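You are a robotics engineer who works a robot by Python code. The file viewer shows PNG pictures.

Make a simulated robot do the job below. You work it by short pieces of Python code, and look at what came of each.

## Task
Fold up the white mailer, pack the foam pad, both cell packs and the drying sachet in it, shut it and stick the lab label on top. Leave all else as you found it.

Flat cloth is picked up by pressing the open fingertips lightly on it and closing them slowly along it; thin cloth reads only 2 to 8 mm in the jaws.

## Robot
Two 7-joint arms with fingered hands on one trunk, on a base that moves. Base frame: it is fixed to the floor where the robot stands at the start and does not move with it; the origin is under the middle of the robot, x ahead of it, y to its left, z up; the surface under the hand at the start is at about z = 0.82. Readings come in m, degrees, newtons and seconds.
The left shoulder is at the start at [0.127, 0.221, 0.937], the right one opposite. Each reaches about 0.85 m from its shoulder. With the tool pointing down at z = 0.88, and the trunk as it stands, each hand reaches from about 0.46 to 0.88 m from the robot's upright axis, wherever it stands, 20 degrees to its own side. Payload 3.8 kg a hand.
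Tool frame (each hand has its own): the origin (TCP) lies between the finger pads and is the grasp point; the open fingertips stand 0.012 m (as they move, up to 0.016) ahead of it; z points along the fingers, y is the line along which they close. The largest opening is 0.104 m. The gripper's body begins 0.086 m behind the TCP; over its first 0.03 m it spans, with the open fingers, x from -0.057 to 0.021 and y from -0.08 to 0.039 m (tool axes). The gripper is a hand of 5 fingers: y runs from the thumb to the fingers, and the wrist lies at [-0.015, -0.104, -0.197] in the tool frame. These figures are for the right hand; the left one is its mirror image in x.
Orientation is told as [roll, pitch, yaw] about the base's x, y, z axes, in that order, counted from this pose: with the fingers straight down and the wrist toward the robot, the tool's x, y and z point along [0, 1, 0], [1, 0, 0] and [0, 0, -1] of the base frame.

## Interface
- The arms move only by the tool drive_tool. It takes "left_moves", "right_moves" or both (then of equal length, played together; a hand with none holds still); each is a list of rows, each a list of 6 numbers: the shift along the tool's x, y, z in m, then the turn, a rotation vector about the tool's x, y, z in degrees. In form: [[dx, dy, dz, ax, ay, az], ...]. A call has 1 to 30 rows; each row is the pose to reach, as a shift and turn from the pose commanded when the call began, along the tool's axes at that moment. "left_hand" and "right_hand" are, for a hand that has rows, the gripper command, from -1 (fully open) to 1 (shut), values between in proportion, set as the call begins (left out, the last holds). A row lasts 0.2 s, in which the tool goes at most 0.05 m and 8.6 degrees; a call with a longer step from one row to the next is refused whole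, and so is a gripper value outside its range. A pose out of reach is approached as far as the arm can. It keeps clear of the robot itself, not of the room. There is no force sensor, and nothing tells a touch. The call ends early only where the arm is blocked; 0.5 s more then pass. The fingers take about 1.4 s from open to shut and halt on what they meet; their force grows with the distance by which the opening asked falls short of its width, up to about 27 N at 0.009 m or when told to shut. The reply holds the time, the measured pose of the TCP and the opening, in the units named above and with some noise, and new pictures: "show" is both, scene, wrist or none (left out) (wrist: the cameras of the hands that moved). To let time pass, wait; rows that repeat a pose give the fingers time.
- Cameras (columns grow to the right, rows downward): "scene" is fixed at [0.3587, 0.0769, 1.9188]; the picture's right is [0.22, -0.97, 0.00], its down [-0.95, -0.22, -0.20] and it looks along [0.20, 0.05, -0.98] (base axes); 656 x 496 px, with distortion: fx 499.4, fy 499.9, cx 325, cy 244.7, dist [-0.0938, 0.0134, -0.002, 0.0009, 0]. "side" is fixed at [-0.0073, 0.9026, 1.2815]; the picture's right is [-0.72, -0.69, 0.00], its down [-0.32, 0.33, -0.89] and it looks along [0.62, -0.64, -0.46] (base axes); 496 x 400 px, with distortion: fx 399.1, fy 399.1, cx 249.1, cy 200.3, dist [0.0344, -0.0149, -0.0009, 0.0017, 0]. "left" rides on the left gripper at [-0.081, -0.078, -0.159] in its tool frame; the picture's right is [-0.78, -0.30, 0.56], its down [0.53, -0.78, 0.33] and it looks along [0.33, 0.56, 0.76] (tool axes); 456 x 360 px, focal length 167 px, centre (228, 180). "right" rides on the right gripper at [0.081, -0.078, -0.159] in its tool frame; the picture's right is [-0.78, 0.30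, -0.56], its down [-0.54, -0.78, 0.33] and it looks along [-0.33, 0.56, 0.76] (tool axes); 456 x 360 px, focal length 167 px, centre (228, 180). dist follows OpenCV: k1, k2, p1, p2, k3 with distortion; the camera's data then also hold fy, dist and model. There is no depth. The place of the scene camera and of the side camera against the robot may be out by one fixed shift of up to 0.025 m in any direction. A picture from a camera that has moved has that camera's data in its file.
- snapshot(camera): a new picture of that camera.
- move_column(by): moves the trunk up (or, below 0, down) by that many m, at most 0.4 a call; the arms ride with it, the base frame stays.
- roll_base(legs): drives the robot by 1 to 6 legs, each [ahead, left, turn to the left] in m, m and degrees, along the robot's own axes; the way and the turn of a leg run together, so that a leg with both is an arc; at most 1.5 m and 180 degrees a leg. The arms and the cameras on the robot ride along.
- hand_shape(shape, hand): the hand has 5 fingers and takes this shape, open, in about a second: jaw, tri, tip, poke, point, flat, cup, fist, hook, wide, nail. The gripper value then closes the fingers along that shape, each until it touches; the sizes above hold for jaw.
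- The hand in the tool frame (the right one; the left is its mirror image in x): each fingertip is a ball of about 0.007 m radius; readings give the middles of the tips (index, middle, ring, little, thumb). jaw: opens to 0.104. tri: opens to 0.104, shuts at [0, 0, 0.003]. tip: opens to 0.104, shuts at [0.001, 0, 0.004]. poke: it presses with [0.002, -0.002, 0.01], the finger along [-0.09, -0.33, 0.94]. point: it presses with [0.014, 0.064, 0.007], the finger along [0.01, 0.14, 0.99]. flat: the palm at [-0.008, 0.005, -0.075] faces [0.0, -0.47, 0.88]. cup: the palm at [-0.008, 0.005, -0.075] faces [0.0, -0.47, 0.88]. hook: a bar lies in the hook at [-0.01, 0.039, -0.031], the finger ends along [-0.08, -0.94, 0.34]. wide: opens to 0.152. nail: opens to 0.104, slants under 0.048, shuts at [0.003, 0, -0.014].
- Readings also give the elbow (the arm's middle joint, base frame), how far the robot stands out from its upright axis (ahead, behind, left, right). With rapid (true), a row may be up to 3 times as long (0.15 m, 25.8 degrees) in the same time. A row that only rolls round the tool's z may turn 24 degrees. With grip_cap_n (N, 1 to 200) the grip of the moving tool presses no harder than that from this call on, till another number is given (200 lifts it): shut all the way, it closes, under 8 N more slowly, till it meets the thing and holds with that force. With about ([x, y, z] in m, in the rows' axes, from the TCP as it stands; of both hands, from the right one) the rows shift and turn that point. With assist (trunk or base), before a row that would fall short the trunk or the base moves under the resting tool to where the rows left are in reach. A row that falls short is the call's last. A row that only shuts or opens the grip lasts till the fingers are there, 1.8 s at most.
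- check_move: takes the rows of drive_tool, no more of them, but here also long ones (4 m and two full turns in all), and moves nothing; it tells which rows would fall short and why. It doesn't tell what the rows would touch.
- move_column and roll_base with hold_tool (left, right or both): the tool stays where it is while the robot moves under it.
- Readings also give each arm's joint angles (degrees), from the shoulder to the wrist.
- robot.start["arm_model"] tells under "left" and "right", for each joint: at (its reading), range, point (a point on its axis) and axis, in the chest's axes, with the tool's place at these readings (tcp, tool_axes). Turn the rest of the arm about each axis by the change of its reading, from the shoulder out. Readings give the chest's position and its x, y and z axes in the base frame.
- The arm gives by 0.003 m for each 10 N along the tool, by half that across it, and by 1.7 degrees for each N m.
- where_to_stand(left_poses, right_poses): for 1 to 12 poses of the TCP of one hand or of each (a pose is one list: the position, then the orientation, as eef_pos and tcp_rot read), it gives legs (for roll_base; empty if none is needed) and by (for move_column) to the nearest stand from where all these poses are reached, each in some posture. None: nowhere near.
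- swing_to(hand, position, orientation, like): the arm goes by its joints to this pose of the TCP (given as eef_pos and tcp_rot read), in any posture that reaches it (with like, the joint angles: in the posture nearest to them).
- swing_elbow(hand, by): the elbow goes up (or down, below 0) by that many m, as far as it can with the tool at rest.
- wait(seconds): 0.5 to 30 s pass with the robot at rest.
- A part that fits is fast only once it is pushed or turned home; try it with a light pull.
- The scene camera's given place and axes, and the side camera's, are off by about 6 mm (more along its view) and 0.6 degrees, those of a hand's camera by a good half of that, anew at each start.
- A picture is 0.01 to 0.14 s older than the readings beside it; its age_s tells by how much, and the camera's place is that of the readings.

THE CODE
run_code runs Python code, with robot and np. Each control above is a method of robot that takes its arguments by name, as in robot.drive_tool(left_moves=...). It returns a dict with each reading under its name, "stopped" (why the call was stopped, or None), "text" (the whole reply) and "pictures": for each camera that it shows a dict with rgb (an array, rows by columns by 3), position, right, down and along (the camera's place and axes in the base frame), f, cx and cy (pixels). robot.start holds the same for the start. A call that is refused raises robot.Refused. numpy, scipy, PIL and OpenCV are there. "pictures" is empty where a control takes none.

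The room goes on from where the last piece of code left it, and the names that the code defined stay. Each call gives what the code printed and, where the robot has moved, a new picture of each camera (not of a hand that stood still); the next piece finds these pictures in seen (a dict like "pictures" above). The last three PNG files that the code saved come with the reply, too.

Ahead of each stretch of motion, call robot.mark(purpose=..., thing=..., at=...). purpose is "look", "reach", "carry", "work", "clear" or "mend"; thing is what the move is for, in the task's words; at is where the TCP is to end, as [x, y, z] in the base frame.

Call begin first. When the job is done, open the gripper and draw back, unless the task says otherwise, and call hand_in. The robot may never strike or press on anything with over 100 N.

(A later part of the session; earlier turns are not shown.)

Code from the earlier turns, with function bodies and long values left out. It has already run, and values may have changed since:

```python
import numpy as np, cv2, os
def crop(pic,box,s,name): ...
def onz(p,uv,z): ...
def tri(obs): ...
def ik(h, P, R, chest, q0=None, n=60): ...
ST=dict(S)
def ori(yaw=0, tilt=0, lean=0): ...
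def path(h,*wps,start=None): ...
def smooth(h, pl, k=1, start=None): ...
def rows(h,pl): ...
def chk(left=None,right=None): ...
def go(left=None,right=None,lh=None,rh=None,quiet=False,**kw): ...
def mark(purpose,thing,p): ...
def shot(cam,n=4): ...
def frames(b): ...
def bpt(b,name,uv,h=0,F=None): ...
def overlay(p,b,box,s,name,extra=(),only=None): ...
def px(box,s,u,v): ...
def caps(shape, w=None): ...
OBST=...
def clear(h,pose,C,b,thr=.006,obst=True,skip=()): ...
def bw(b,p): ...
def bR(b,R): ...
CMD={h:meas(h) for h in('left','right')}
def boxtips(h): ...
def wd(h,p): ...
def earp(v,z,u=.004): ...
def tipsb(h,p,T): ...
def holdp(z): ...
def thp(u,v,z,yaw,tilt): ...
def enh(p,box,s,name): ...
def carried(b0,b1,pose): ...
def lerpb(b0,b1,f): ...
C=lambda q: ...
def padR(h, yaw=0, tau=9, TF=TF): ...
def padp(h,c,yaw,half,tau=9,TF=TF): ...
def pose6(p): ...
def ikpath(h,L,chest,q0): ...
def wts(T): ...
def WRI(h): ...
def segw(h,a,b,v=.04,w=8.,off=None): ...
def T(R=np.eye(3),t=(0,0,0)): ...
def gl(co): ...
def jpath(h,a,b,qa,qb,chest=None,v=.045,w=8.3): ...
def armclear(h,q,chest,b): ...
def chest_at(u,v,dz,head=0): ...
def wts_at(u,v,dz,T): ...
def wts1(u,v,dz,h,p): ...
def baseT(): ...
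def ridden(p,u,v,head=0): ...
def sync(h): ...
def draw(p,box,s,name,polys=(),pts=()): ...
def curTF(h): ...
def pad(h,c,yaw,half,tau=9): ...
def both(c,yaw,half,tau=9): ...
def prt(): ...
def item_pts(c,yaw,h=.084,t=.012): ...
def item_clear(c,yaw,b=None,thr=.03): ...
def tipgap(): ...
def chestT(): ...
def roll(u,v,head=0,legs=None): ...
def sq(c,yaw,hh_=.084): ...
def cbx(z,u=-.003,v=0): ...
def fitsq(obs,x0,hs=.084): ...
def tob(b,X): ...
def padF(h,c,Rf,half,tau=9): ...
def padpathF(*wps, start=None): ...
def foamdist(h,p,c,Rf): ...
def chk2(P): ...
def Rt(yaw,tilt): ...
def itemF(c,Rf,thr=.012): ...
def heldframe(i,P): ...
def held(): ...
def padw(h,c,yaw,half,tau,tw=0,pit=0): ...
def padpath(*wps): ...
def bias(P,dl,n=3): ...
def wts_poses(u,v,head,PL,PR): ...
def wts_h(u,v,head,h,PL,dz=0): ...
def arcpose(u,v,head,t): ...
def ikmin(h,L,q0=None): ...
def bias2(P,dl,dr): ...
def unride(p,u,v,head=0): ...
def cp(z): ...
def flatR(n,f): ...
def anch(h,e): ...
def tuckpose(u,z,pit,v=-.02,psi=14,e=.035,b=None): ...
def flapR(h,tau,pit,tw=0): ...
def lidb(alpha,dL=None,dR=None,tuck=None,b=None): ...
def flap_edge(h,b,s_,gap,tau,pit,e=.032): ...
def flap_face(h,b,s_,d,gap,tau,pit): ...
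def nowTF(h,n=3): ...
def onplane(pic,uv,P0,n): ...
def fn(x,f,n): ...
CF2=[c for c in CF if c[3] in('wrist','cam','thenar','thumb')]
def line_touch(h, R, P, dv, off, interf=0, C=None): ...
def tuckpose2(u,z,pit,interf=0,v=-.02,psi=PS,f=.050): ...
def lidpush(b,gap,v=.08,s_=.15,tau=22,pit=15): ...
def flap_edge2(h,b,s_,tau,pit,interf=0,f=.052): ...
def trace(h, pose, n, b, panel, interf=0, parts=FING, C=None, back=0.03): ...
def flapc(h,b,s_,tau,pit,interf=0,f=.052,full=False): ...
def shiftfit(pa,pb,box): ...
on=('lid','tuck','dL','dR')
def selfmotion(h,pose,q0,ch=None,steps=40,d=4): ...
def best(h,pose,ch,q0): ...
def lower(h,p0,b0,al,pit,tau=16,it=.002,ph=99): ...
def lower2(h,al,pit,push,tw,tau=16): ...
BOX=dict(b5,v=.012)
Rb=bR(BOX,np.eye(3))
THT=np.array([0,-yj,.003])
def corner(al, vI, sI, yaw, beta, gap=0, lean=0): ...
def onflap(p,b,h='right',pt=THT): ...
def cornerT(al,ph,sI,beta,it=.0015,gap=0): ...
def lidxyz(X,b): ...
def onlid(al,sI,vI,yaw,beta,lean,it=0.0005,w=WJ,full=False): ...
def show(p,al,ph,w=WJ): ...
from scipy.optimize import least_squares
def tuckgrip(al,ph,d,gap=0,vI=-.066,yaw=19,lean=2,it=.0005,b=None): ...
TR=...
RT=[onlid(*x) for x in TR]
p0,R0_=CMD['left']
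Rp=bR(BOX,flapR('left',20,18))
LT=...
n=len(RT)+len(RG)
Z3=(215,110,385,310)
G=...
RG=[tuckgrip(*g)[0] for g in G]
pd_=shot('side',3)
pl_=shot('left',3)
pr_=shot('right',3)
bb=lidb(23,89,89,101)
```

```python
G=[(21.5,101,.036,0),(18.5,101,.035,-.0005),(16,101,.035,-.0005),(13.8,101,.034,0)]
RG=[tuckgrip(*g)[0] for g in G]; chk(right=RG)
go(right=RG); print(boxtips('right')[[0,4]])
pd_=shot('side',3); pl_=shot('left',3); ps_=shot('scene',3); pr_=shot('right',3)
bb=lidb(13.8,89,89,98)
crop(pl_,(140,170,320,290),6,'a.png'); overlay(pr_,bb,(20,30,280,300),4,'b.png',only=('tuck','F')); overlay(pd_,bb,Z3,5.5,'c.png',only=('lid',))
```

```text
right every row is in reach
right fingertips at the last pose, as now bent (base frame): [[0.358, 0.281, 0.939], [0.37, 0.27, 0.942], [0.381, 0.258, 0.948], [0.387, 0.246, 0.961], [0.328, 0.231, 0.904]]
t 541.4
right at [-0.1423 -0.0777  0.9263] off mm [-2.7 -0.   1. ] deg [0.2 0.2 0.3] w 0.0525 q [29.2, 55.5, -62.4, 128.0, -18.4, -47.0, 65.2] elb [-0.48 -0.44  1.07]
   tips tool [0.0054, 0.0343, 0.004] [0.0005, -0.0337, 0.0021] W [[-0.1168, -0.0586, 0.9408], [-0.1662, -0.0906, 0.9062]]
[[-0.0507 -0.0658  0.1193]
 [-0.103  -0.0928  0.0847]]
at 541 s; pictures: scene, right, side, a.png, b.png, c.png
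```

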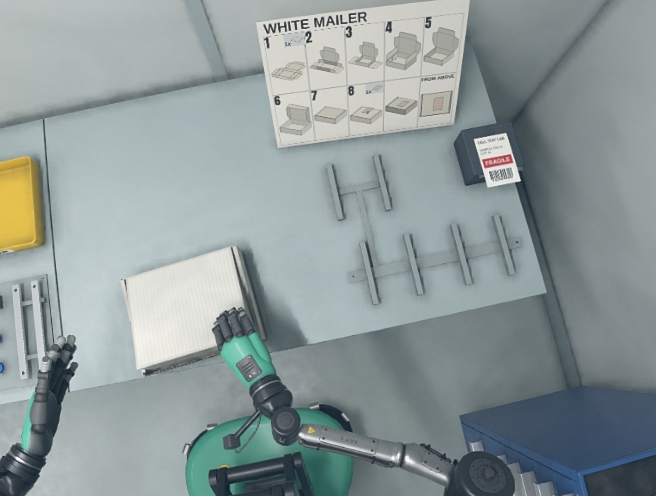

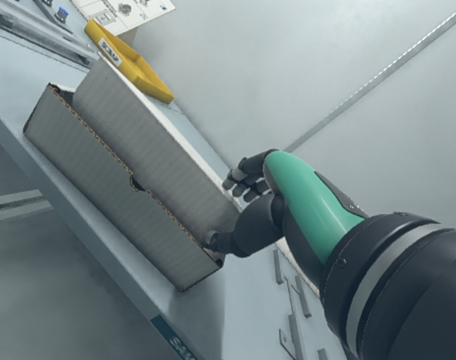

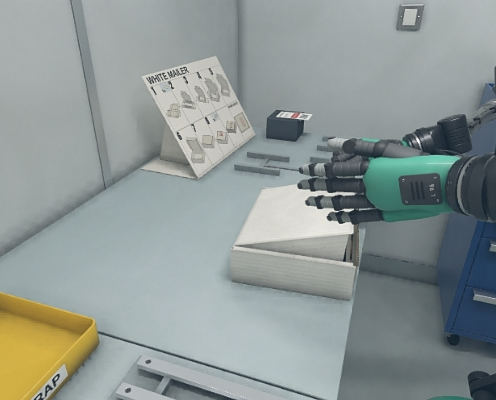

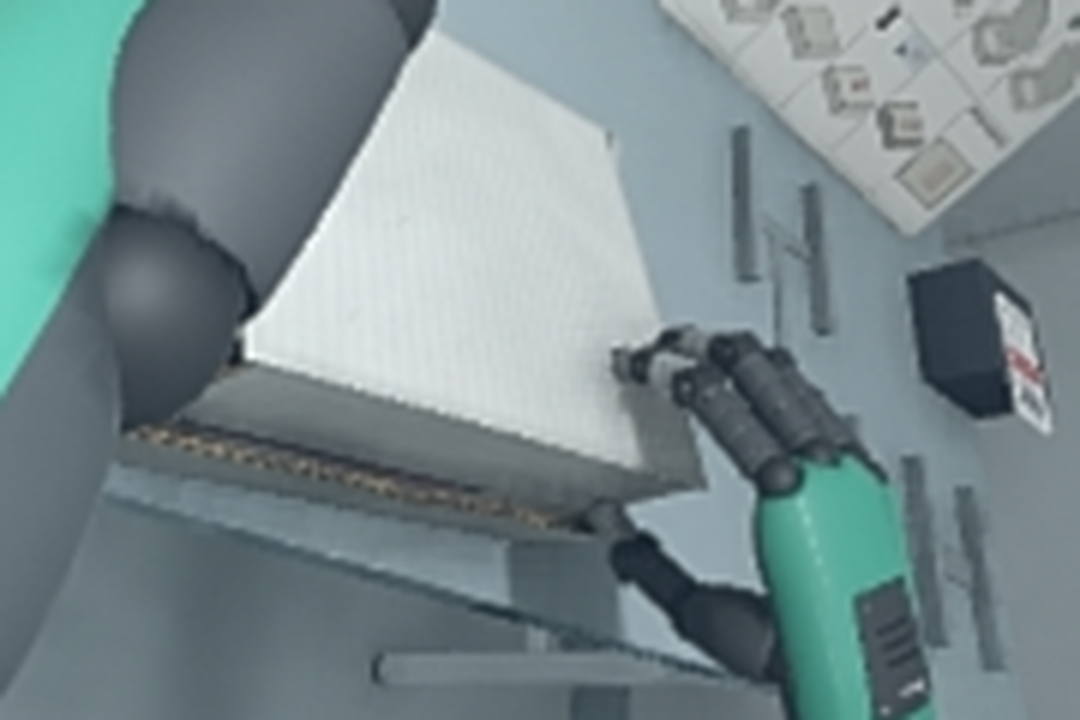

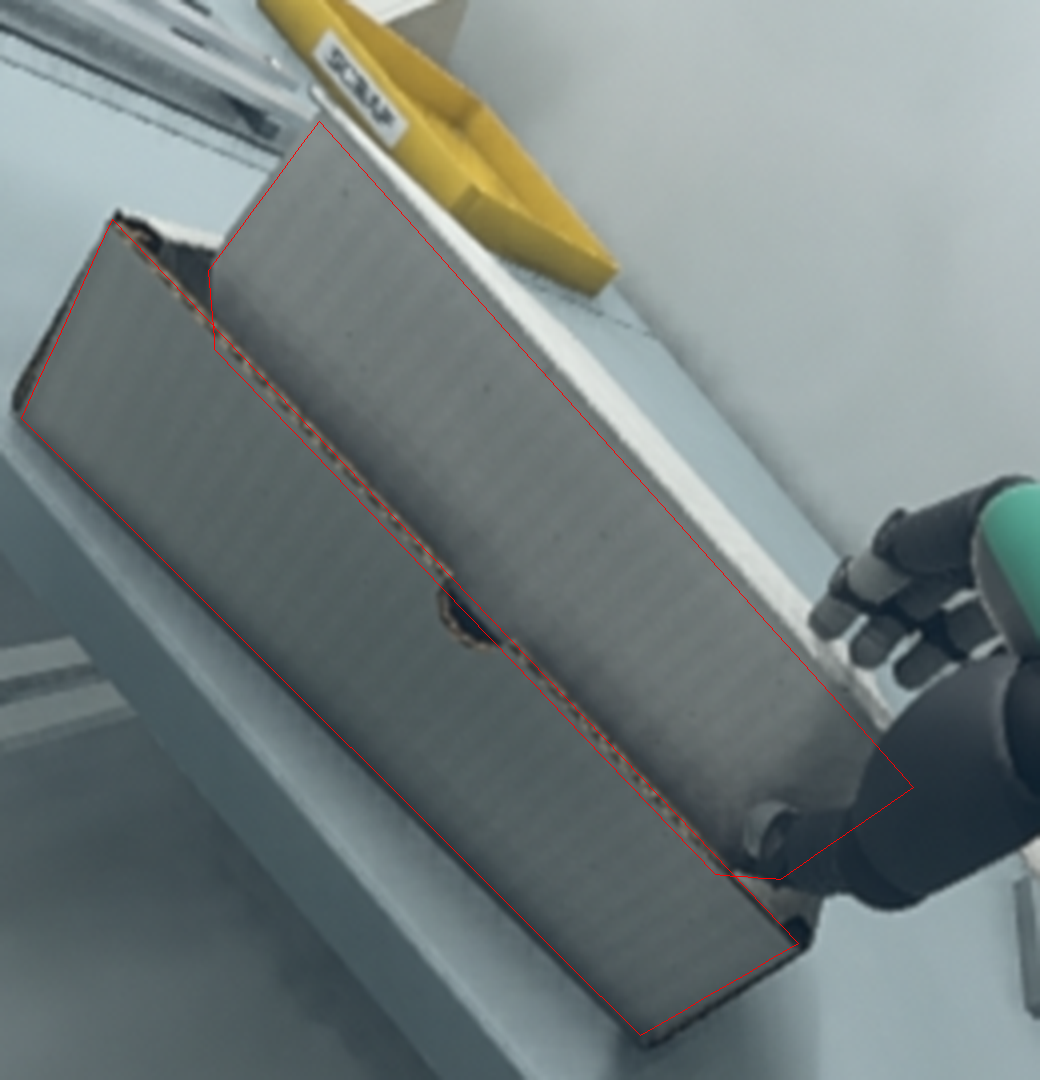

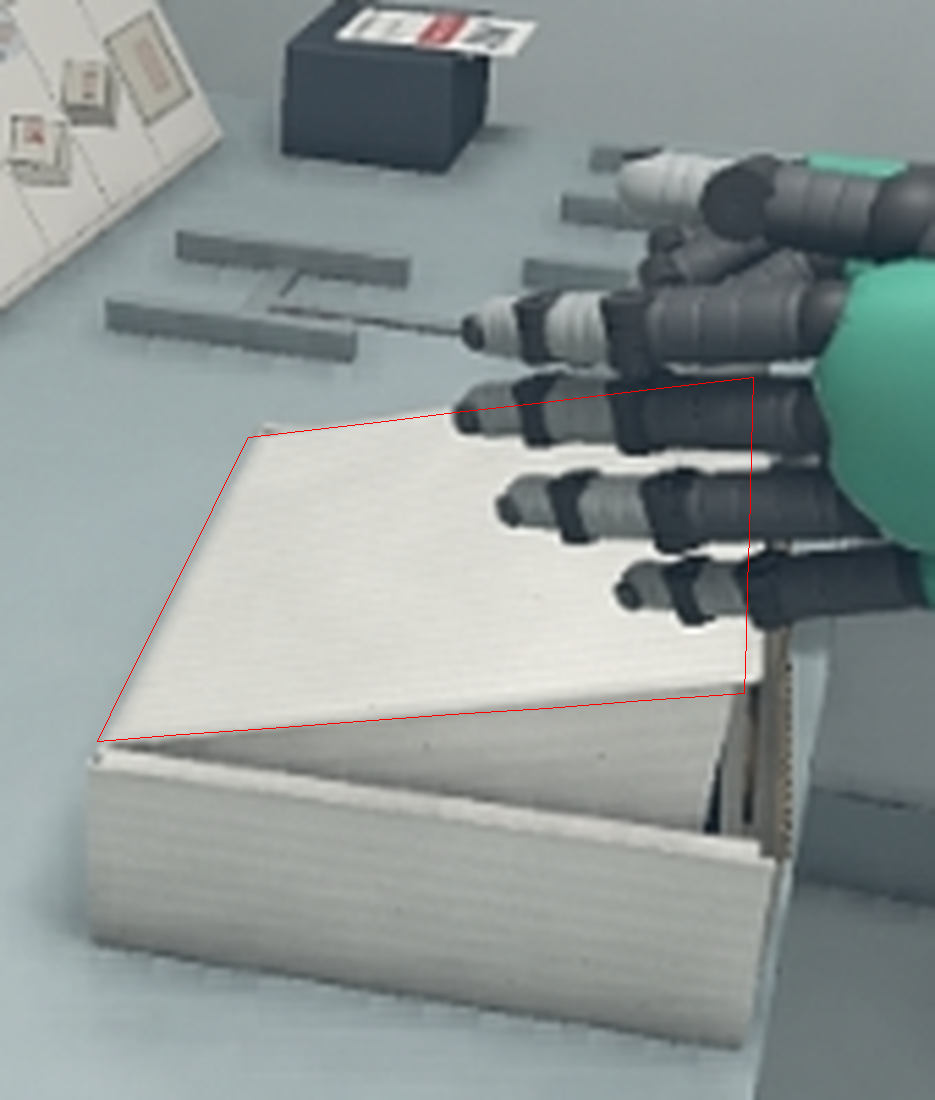

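```python
PR=[(11.6,.161,-.066,19,31,2),(10,.163,-.064,18,24,2),(7.5,.166,-.060,16,16.5,1),(4.5,.169,-.055,13,9,0),(2,.171,-.051,10,3,0),(0,.172,-.05,8,0,0),(-.8,.172,-.05,8,0,0)]
RP=[onlid(*x) for x in PR]
for x,p in zip(PR,RP): print(show(p,x[0],95))
chk(right=RP)
mark('work','white mailer lid',RP[-1][0])
go(right=RP); print(boxtips('right'))
pd_=shot('side',3); pl_=shot('left',3); ps_=shot('scene',3); pr_=shot('right',3)
bb=lidb(0,89,89,88)
crop(pl_,(140,170,320,290),6,'a.png'); crop(pr_,(20,30,280,300),4,'b.png'); overlay(pd_,bb,Z3,5.5,'c.png',only=('lid',))
```

```text
('thumb s,v,depth', [0.206, -0.093, 0.031], 'on tuck d,n', np.float64(0.0302), np.float64(-0.0092), 'z', np.float64(0.081), {'thumb/F': 3, 'middle/lid': 4, 'index/lid': 1, 'thumb/tuck': -1})
('thumb s,v,depth', [0.214, -0.09, 0.024], 'on tuck d,n', np.float64(0.0226), np.float64(-0.0166), 'z', np.float64(0.083), {'thumb/F': 5, 'middle/lid': 3, 'index/lid': 1, 'thumb/tuck': 6})
('thumb s,v,depth', [0.223, -0.084, 0.015], 'on tuck d,n', np.float64(0.0125), np.float64(-0.0249), 'z', np.float64(0.084), {'middle/lid': 3, 'index/lid': 1})
('thumb s,v,depth', [0.23, -0.076, 0.004], 'on tuck d,n', np.float64(0.001), np.float64(-0.0317), 'z', np.float64(0.084), {'ring/lid': 7, 'middle/lid': 2, 'index/lid': 1})
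('thumb s,v,depth', [0.235, -0.068, -0.005], 'on tuck d,n', np.float64(-0.0085), np.float64(-0.0352), 'z', np.float64(0.083), {'ring/lid': 5, 'middle/lid': 1, 'index/lid': 1})
('thumb s,v,depth', [0.237, -0.065, -0.011], 'on tuck d,n', np.float64(-0.0142), np.float64(-0.0364), 'z', np.float64(0.08), {'ring/lid': 5, 'middle/lid': 1, 'index/lid': 1})
('thumb s,v,depth', [0.237, -0.065, -0.012], 'on tuck d,n', np.float64(-0.0152), np.float64(-0.0363), 'z', np.float64(0.078), {'ring/lid': 5, 'middle/lid': 1, 'index/lid': 1})
right every row is in reach
right fingertips at the last pose, as now bent (base frame): [[0.334, 0.286, 0.899], [0.344, 0.272, 0.899], [0.355, 0.259, 0.903], [0.366, 0.25, 0.915], [0.285, 0.239, 0.9]]
t 543.4
right at [-0.1653 -0.0581  0.9036] off mm [0.8 0.  1. ] deg [-0.1  0.1  0.1] w 0.0514 q [44.2, 42.2, -62.8, 121.2, 25.6, -77.1, 54.6] elb [-0.41 -0.39  1.06]
   tips tool [0.0057, 0.0308, 0.0049] [0.0005, -0.0337, 0.0021] W [[-0.1368, -0.0452, 0.8986], [-0.1982, -0.0657, 0.9016]]
[[-0.0692 -0.0506  0.0771]
 [-0.0641 -0.0663  0.0793]
 [-0.0613 -0.0833  0.0818]
 [-0.058  -0.097   0.0943]
 [-0.1324 -0.0648  0.0801]]
at 543 s; pictures: scene, right, side, a.png, b.png, c.png
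```

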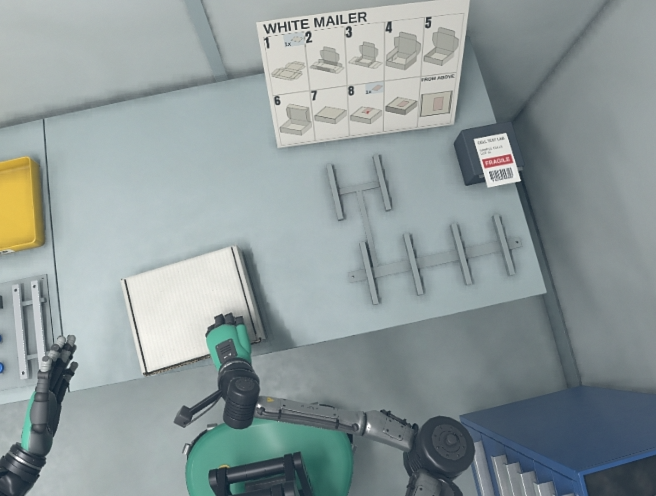

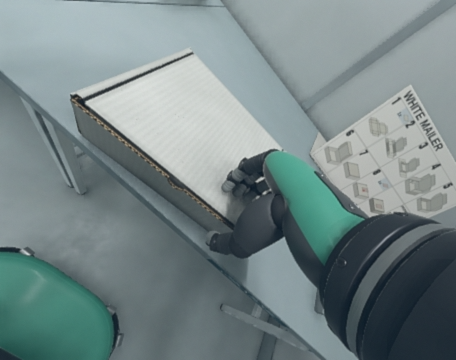

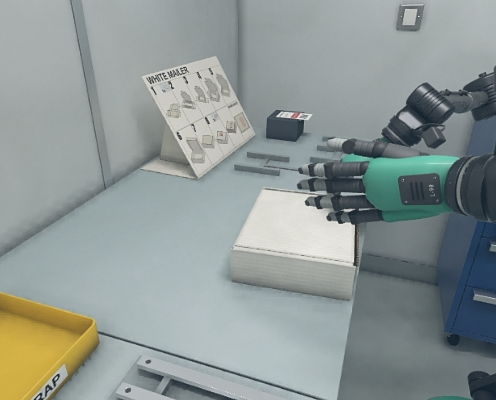

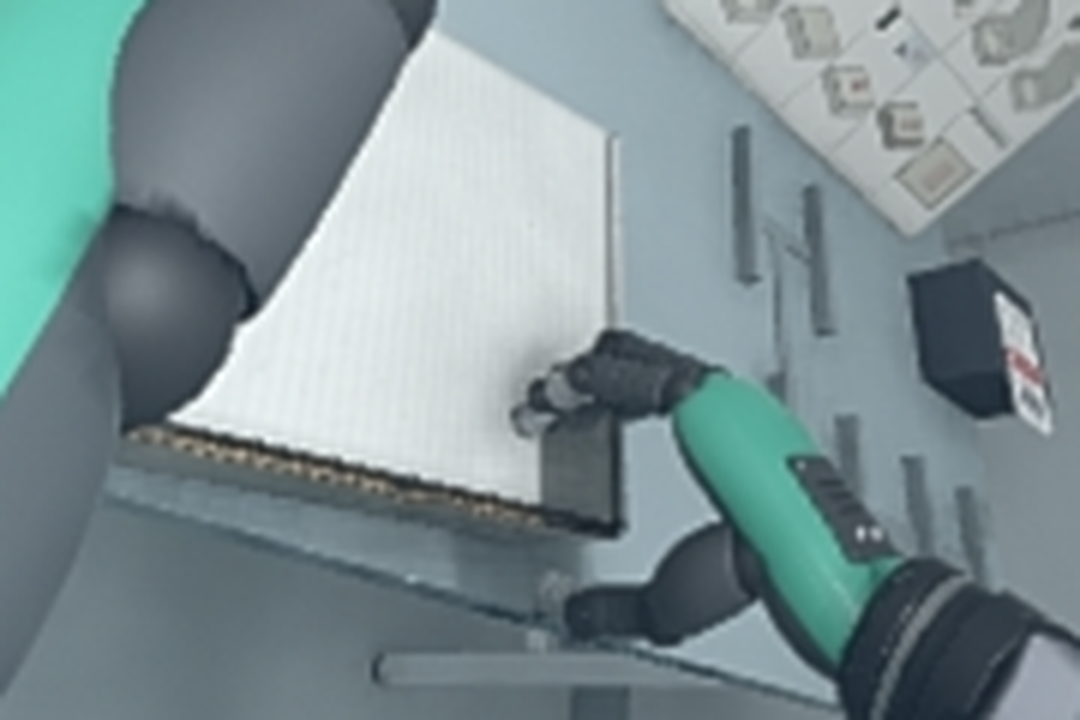

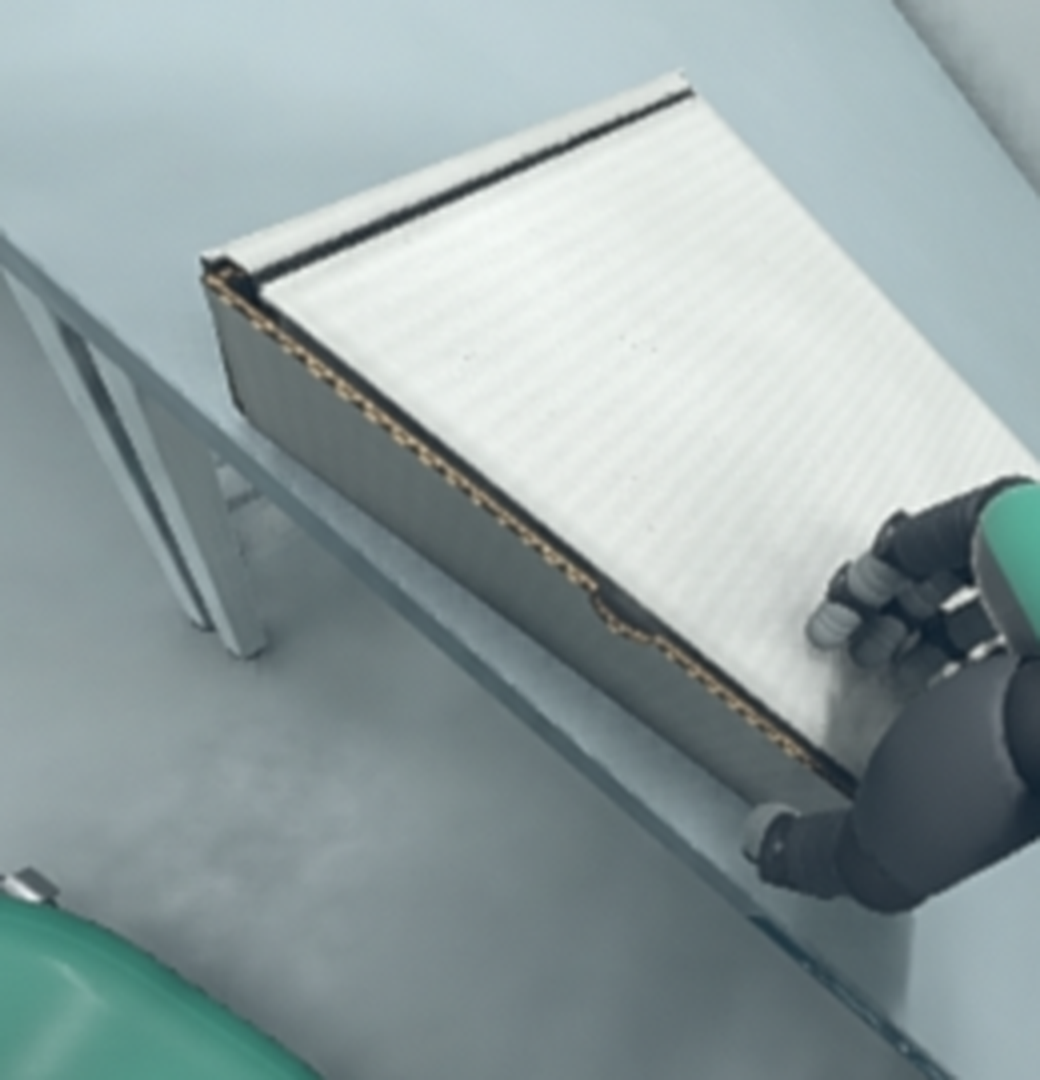

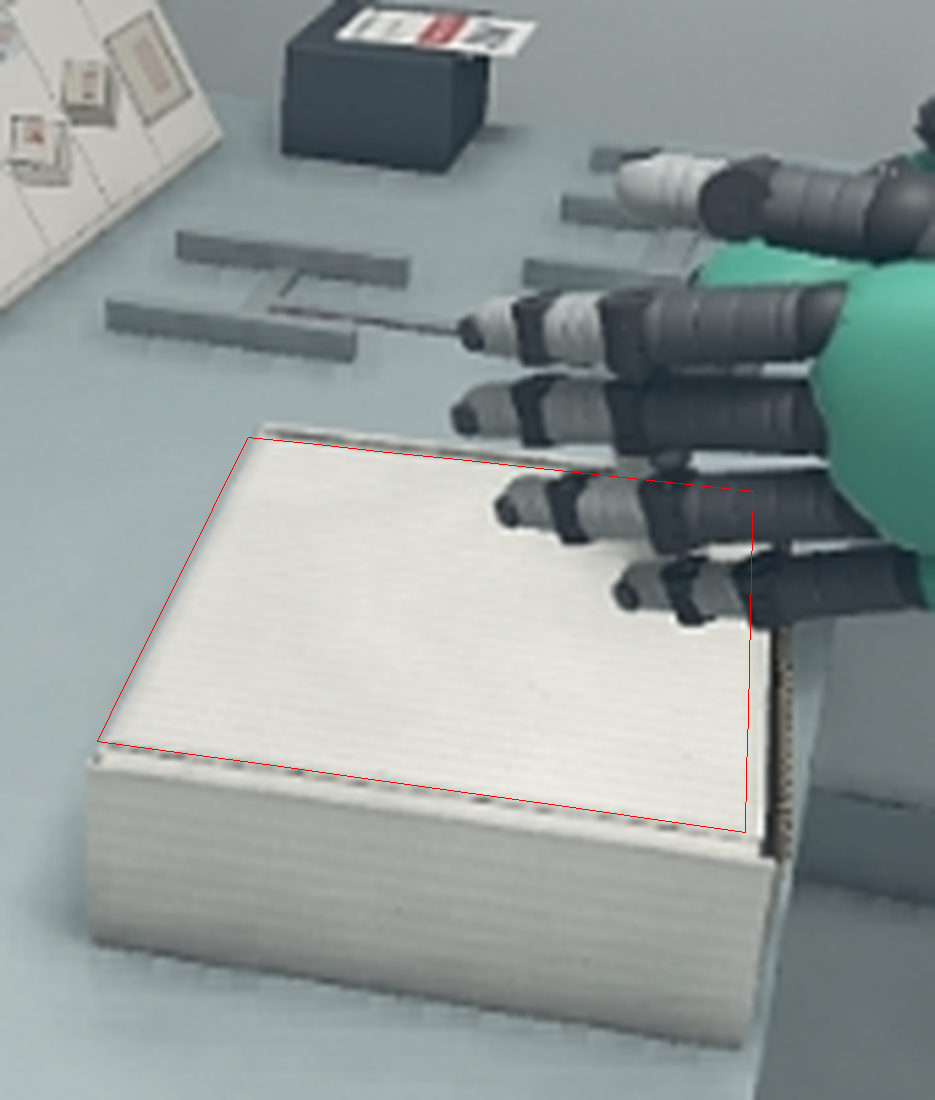

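```python
p0,R0_=CMD['right']; ref=pd_
L=[(p0+[0,0,z],R0_) for z in(-.0022,-.0022,.002,.009,.018)]
mark('clear','white mailer lid',L[-1][0])
go(right=L); print(boxtips('right')[[0,4]])
pd_=shot('side',1); pr_=shot('right',2); pd2=shot('side',2)
overlay(pd_,bb,Z3,5.5,'a.png',only=('lid',)); crop(pr_,(20,30,280,300),4,'b.png');  overlay(pd2,bb,Z3,5.5,'c.png',only=('lid',))
```

```text
t 544.8
right at [-0.1675 -0.0584  0.919 ] off mm [-1.4 -0.3 -1.6] deg [-0.2  0.   0.1] w 0.0524 q [45.3, 42.1, -61.6, 122.5, 27.3, -79.3, 54.2] elb [-0.41 -0.39  1.07]
   tips tool [0.0066, 0.0334, 0.0034] [0.0005, -0.0337, 0.0021] W [[-0.1367, -0.044, 0.9155], [-0.2004, -0.066, 0.917]]
[[-0.069  -0.0494  0.094 ]
 [-0.1346 -0.0649  0.0955]]
at 545 s; pictures: scene, right, side, a.png, b.png, c.png
```

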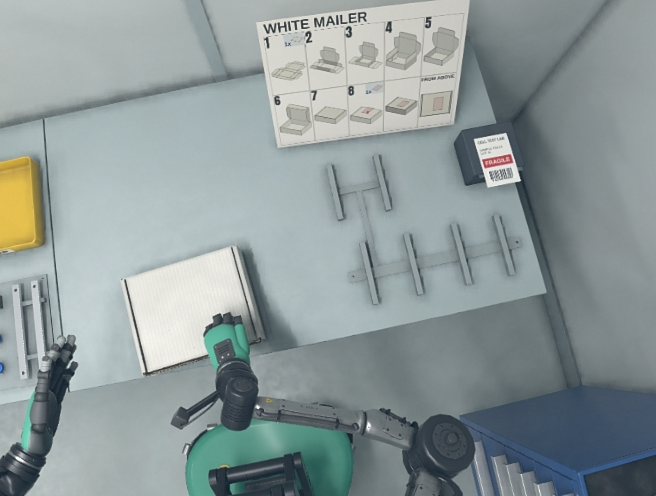

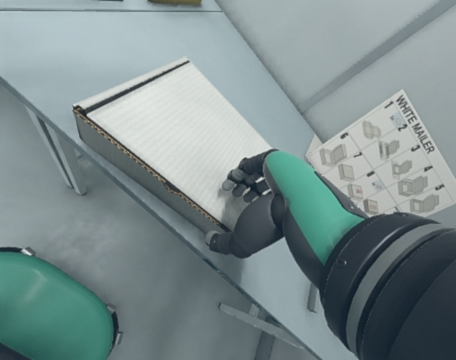

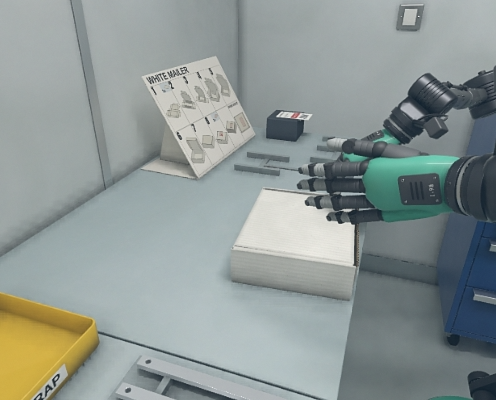

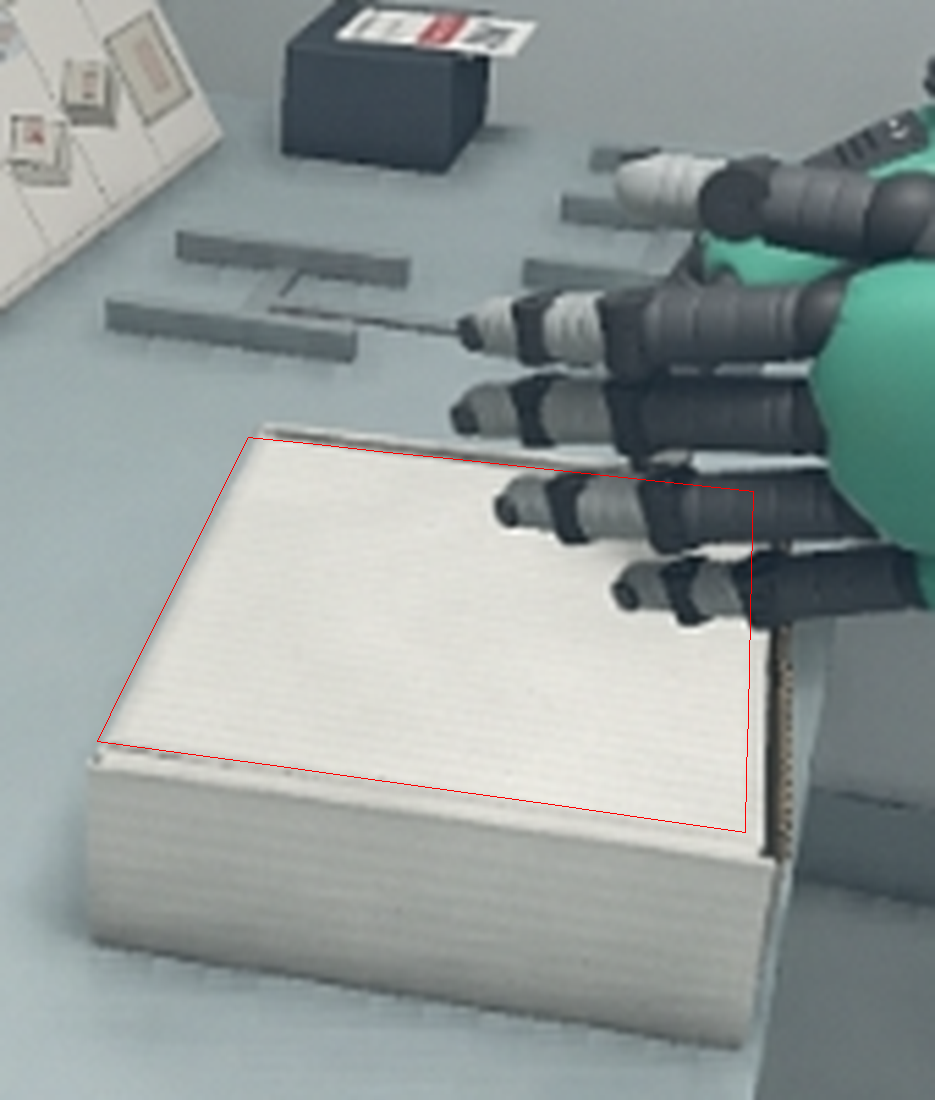

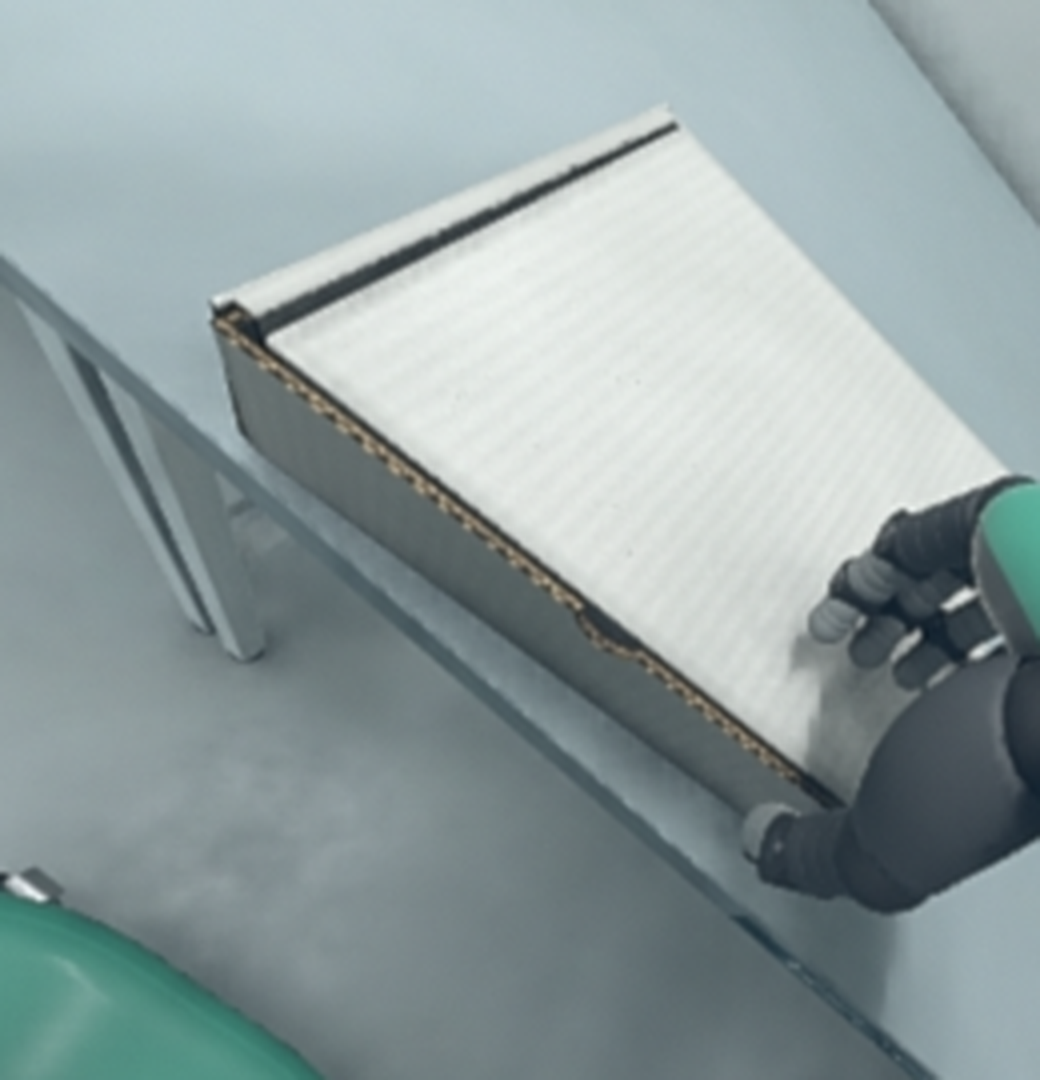

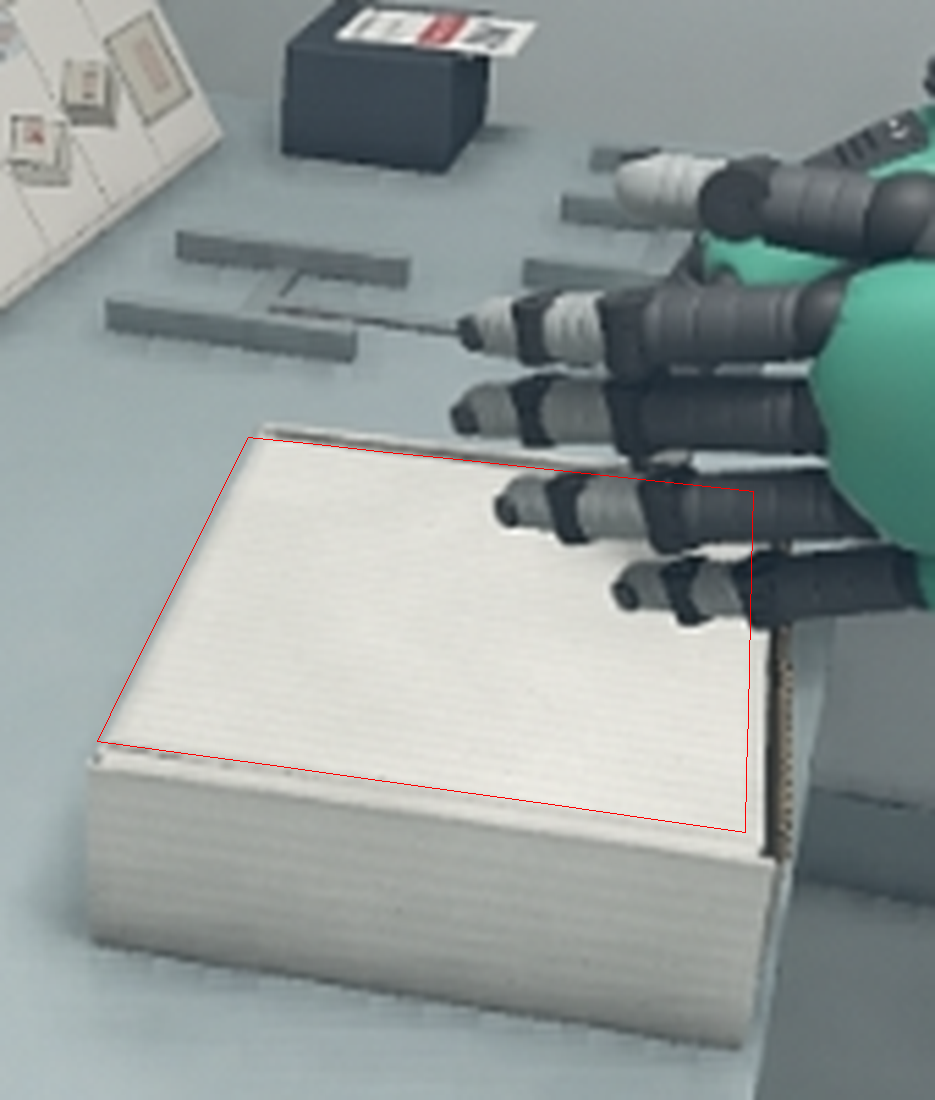

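```python
ps_=shot('scene',10); pd_=shot('side',10); lidref=pd_
LZ=(445,112,535,200); DZ=(255,100,325,148)
crop(ps_,LZ,11,'a.png'); crop(pd_,DZ,14,'b.png'); crop(ps_,(350,75,470,135),9,'c.png')
```

```text
at 545 s; pictures: a.png, b.png, c.png
```

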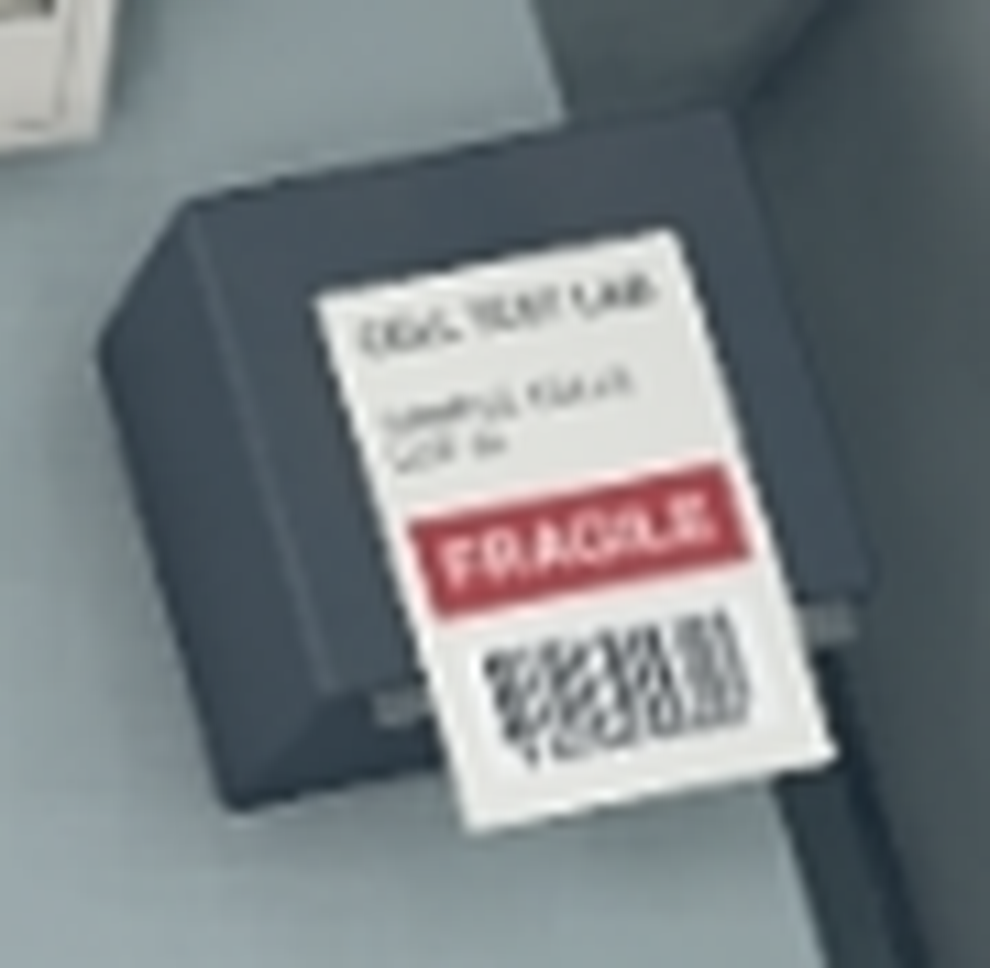

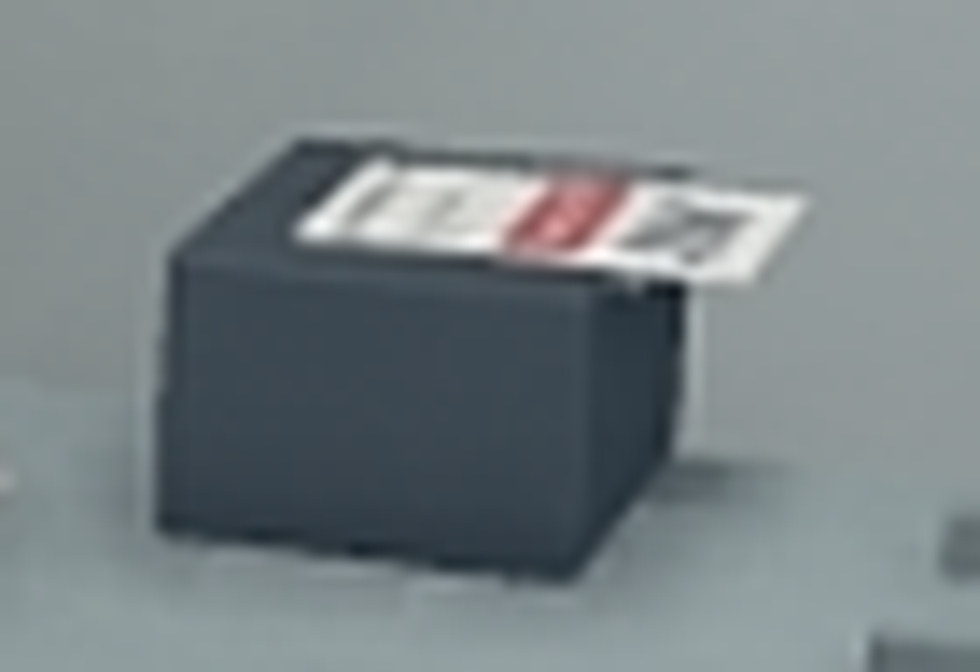

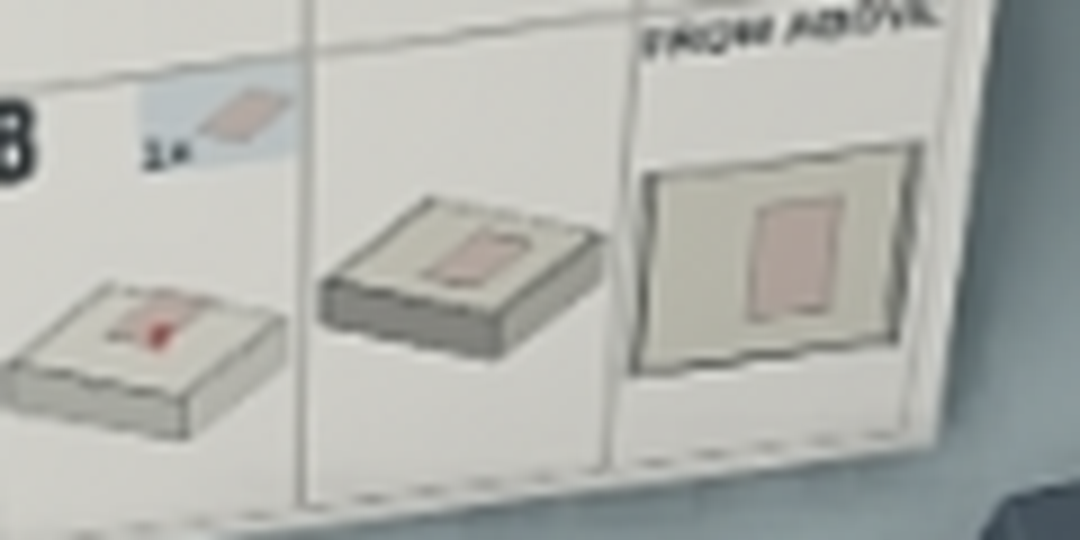

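```python
LC_=[]
for nm,a,b in(('far left',(314,298),(296,240)),('far right',(676,229),(378,158)),('near right',(838,760),(812,196)),('near left',(467,833),(752,283)),('bar near left',(380,726),(634,290)),('disp top near left',(326,690),(588,292)),('disp foot near left',(228,812),(570,582))):
    X,e=tri([(ps_,px(LZ,11,*a)),(pd_,px(DZ,14,*b))]); print(nm,X.round(4),e,onz(ps_,px(LZ,11,*a),.896).round(4)); LC_.append(X)
import cv2
Hs=cv2.getPerspectiveTransform(np.float32([(643,175),(922,143),(897,343),(632,376)]),np.float32([(.125,.104),(-.125,.104),(-.125,-.104),(.125,-.104)]))
print(cv2.perspectiveTransform(np.float32([[(757,205),(845,196),(831,310),(748,321)]]),Hs).round(3))
```

```text
far left [ 0.166  -0.6559  0.8951] [0.0006, 0.0006] [[ 0.1664 -0.6555  0.896 ]]
far right [ 0.1656 -0.7324  0.8968] [0.0007, 0.0007] [[ 0.1666 -0.7328  0.896 ]]
near right [ 0.051  -0.7317  0.8973] [0.0002, 0.0002] [[ 0.0515 -0.7323  0.896 ]]
near left [ 0.0509 -0.655   0.8956] [0.0008, 0.0008] [[ 0.0516 -0.6548  0.896 ]]
bar near left [ 0.0769 -0.6446  0.894 ] [0.0, 0.0] [[ 0.0764 -0.6438  0.896 ]]
disp top near left [ 0.0861 -0.6356  0.895 ] [0.0001, 0.0001] [[ 0.0857 -0.6352  0.896 ]]
disp foot near left [ 0.086  -0.6362  0.8214] [0.0003, 0.0003] [[ 0.0652 -0.6093  0.896 ]]
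[[[ 0.02   0.061]
  [-0.06   0.059]
  [-0.058 -0.059]
  [ 0.02  -0.06 ]]]
at 545 s; pictures: none, as the robot has not moved
```

```python
OBST['disp']=((.086,-.752,.8197),(.192,-.636,.895)); OBST['bar']=((.0765,-.744,.889),(.087,-.644,.8955))
BOXc=lidb(-.7,89,89,88)
RLb=ori(0,60); pG=np.array([.0625,-.6935,.8975]); CL=caps('jaw',.03)
print(clear('right',(pG,RLb),CL,BOXc,.04))
for st in((-.60,-.26),(-.56,-.26),(-.56,-.2),(-.52,-.2)):
    ch=chest_at(*st,0); print(st,wts_h(*st,0,'right',[(pG,RLb),(pG+[-.06,0,0],RLb),(pG+[-.03,0,.07],RLb)]))
    for q0 in([40,30,-40,70,0,30,60],[40,30,-40,70,90,-30,0]):
        q,e,m,el=ik('right',pG,RLb,ch,q0,60); print('   ',q.round(),round(e,4),round(m),el.round(2))
print(ST['right_joint angles'],ST['left_joint angles'],ST['trunk travel left (down, up)'])
```

```text
{'thumb/disp': 23, 'middle/disp': 15, 'index/disp': 15, 'little/disp': 30, 'ring/disp': 18, 'wrist/railB2': 37, 'thumb/bar': 17, 'middle/bar': 12, 'index/bar': 12, 'little/bar': 25, 'ring/bar': 14}
(-0.6, -0.26) [],-0.1
    [22. 32. -9. 57.  7. 23. 26.] 0.0 55 [-0.47 -0.64  1.01]
    [ 27.  42. -30.  57.  45.  27.   6.] 0.0 55 [-0.46 -0.67  1.04]
(-0.56, -0.26) [],-0.1
    [11. 33. -3. 69.  8. 20. 26.] 0.0 56 [-0.47 -0.64  0.99]
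    [ 14.  43. -19.  69.  44.  24.   3.] 0.0 66 [-0.47 -0.68  1.02]
(-0.56, -0.2) [],-0.1
    [17. 40. -8. 58.  9. 28. 33.] 0.0 56 [-0.45 -0.61  1.02]
    [ 23.  51. -34.  58.  47.  33.  13.] 0.0 56 [-0.45 -0.64  1.06]
(-0.52, -0.2) [],-0.1
    [ 5. 41. -1. 68. 10. 26. 32.] 0.0 64 [-0.46 -0.62  1.01]
    [ 10.  55. -26.  68.  52.  33.   8.] 0.0 66 [-0.45 -0.66  1.06]
[45.3, 42.1, -61.6, 122.5, 27.3, -79.3, 54.2] [-22.5, 55.0, 10.6, 140.7, -118.9, 28.9, -88.3] [-0.307, 0.149]
at 545 s; pictures: scene, side
```

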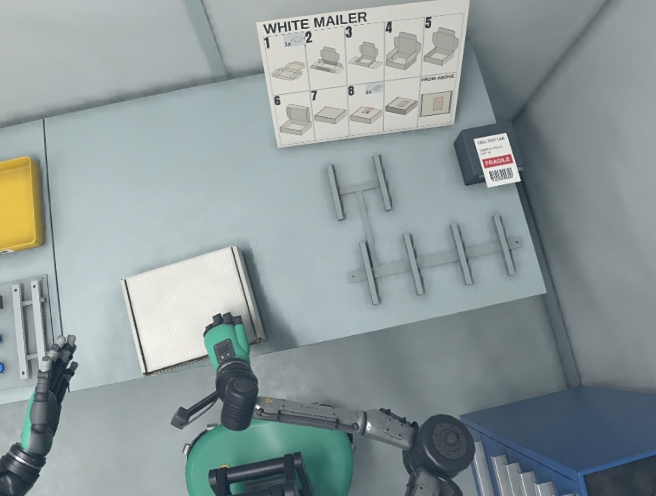

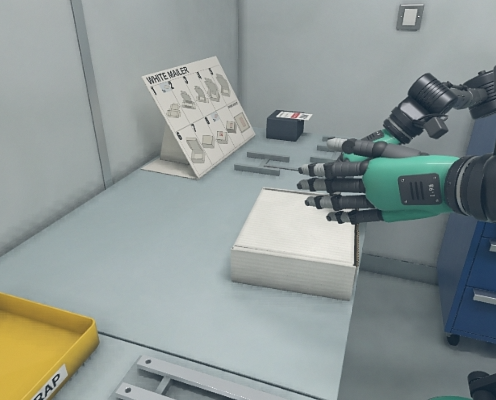

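```python
def unr(p,st):
    o0,B0=baseT(); return (unride(p[0],*st),B0@p[1])
p0,R0_=CMD['right']
for st in((-.58,-.26),(-.56,-.22)):
    pre=unr((pG+[-.048,0,0],RLb),st)
    L=path('right',(p0+[.02,-.04,.05],ori(8,10),.045,8),(pre[0]+[-.02,.08,.05],ori(3,45),.045,8),(*pre,.04,8)); L=smooth('right',L,2)
    L2=L+[unr((pG,RLb),st),unr((pG+[-.02,0,.07],RLb),st)]
    print(st,len(L),robot.check_move(right_moves=rows('right',L2))['text'].split('\n')[0])
    for x in ikmin('right',L2)[::2]: print('  ',x)
    print([min(list(clear('right',p,CL,BOXc,.05).values())+[50]) for p in L])
    for p in((pG,RLb),(pG+[-.06,0,0],RLb),(pG+[-.03,0,.07],RLb)): print(wts_h(*st,0,'right',[p]))
```

```text
(-0.58, -0.26) 12 every row is in reach
   ([45, 46, -59, 126, 25, -78, 57], array([-0.419, -0.406,  1.078]))
   ([41, 57, -55, 130, 19, -68, 61], array([-0.454, -0.445,  1.102]))
   ([34, 68, -52, 126, 8, -50, 69], array([-0.494, -0.474,  1.129]))
   ([25, 73, -46, 117, -13, -35, 86], array([-0.518, -0.485,  1.141]))
   ([13, 69, -35, 104, -46, -25, 113], array([-0.533, -0.478,  1.116]))
   ([5, 54, -21, 87, -100, -21, 155], array([-0.543, -0.444,  1.056]))
   ([25, 48, -37, 63, -120, -30, 177], array([-0.479, -0.418,  1.048]))
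[40, 50, 50, 50, 50, 50, 50, 50, 50, 50, 50, 45]
[],-0.1
[],-0.1
ok
(-0.56, -0.22) 12 every row is in reach
   ([45, 46, -59, 126, 25, -78, 57], array([-0.419, -0.407,  1.079]))
   ([40, 59, -55, 130, 19, -67, 61], array([-0.459, -0.45 ,  1.106]))
   ([32, 72, -51, 127, 7, -47, 71], array([-0.508, -0.484,  1.145]))
   ([21, 79, -45, 118, -18, -31, 95], array([-0.534, -0.496,  1.169]))
   ([9, 77, -36, 104, -58, -25, 132], array([-0.544, -0.493,  1.153]))
   ([8, 66, -32, 86, -98, -30, 165], array([-0.542, -0.473,  1.103]))
   ([25, 54, -42, 62, -119, -34, 184], array([-0.487, -0.437,  1.067]))
[40, 50, 50, 50, 50, 50, 50, 50, 50, 50, 50, 32]
[],-0.1
[],-0.1
ok
at 545 s; pictures: scene, side
```

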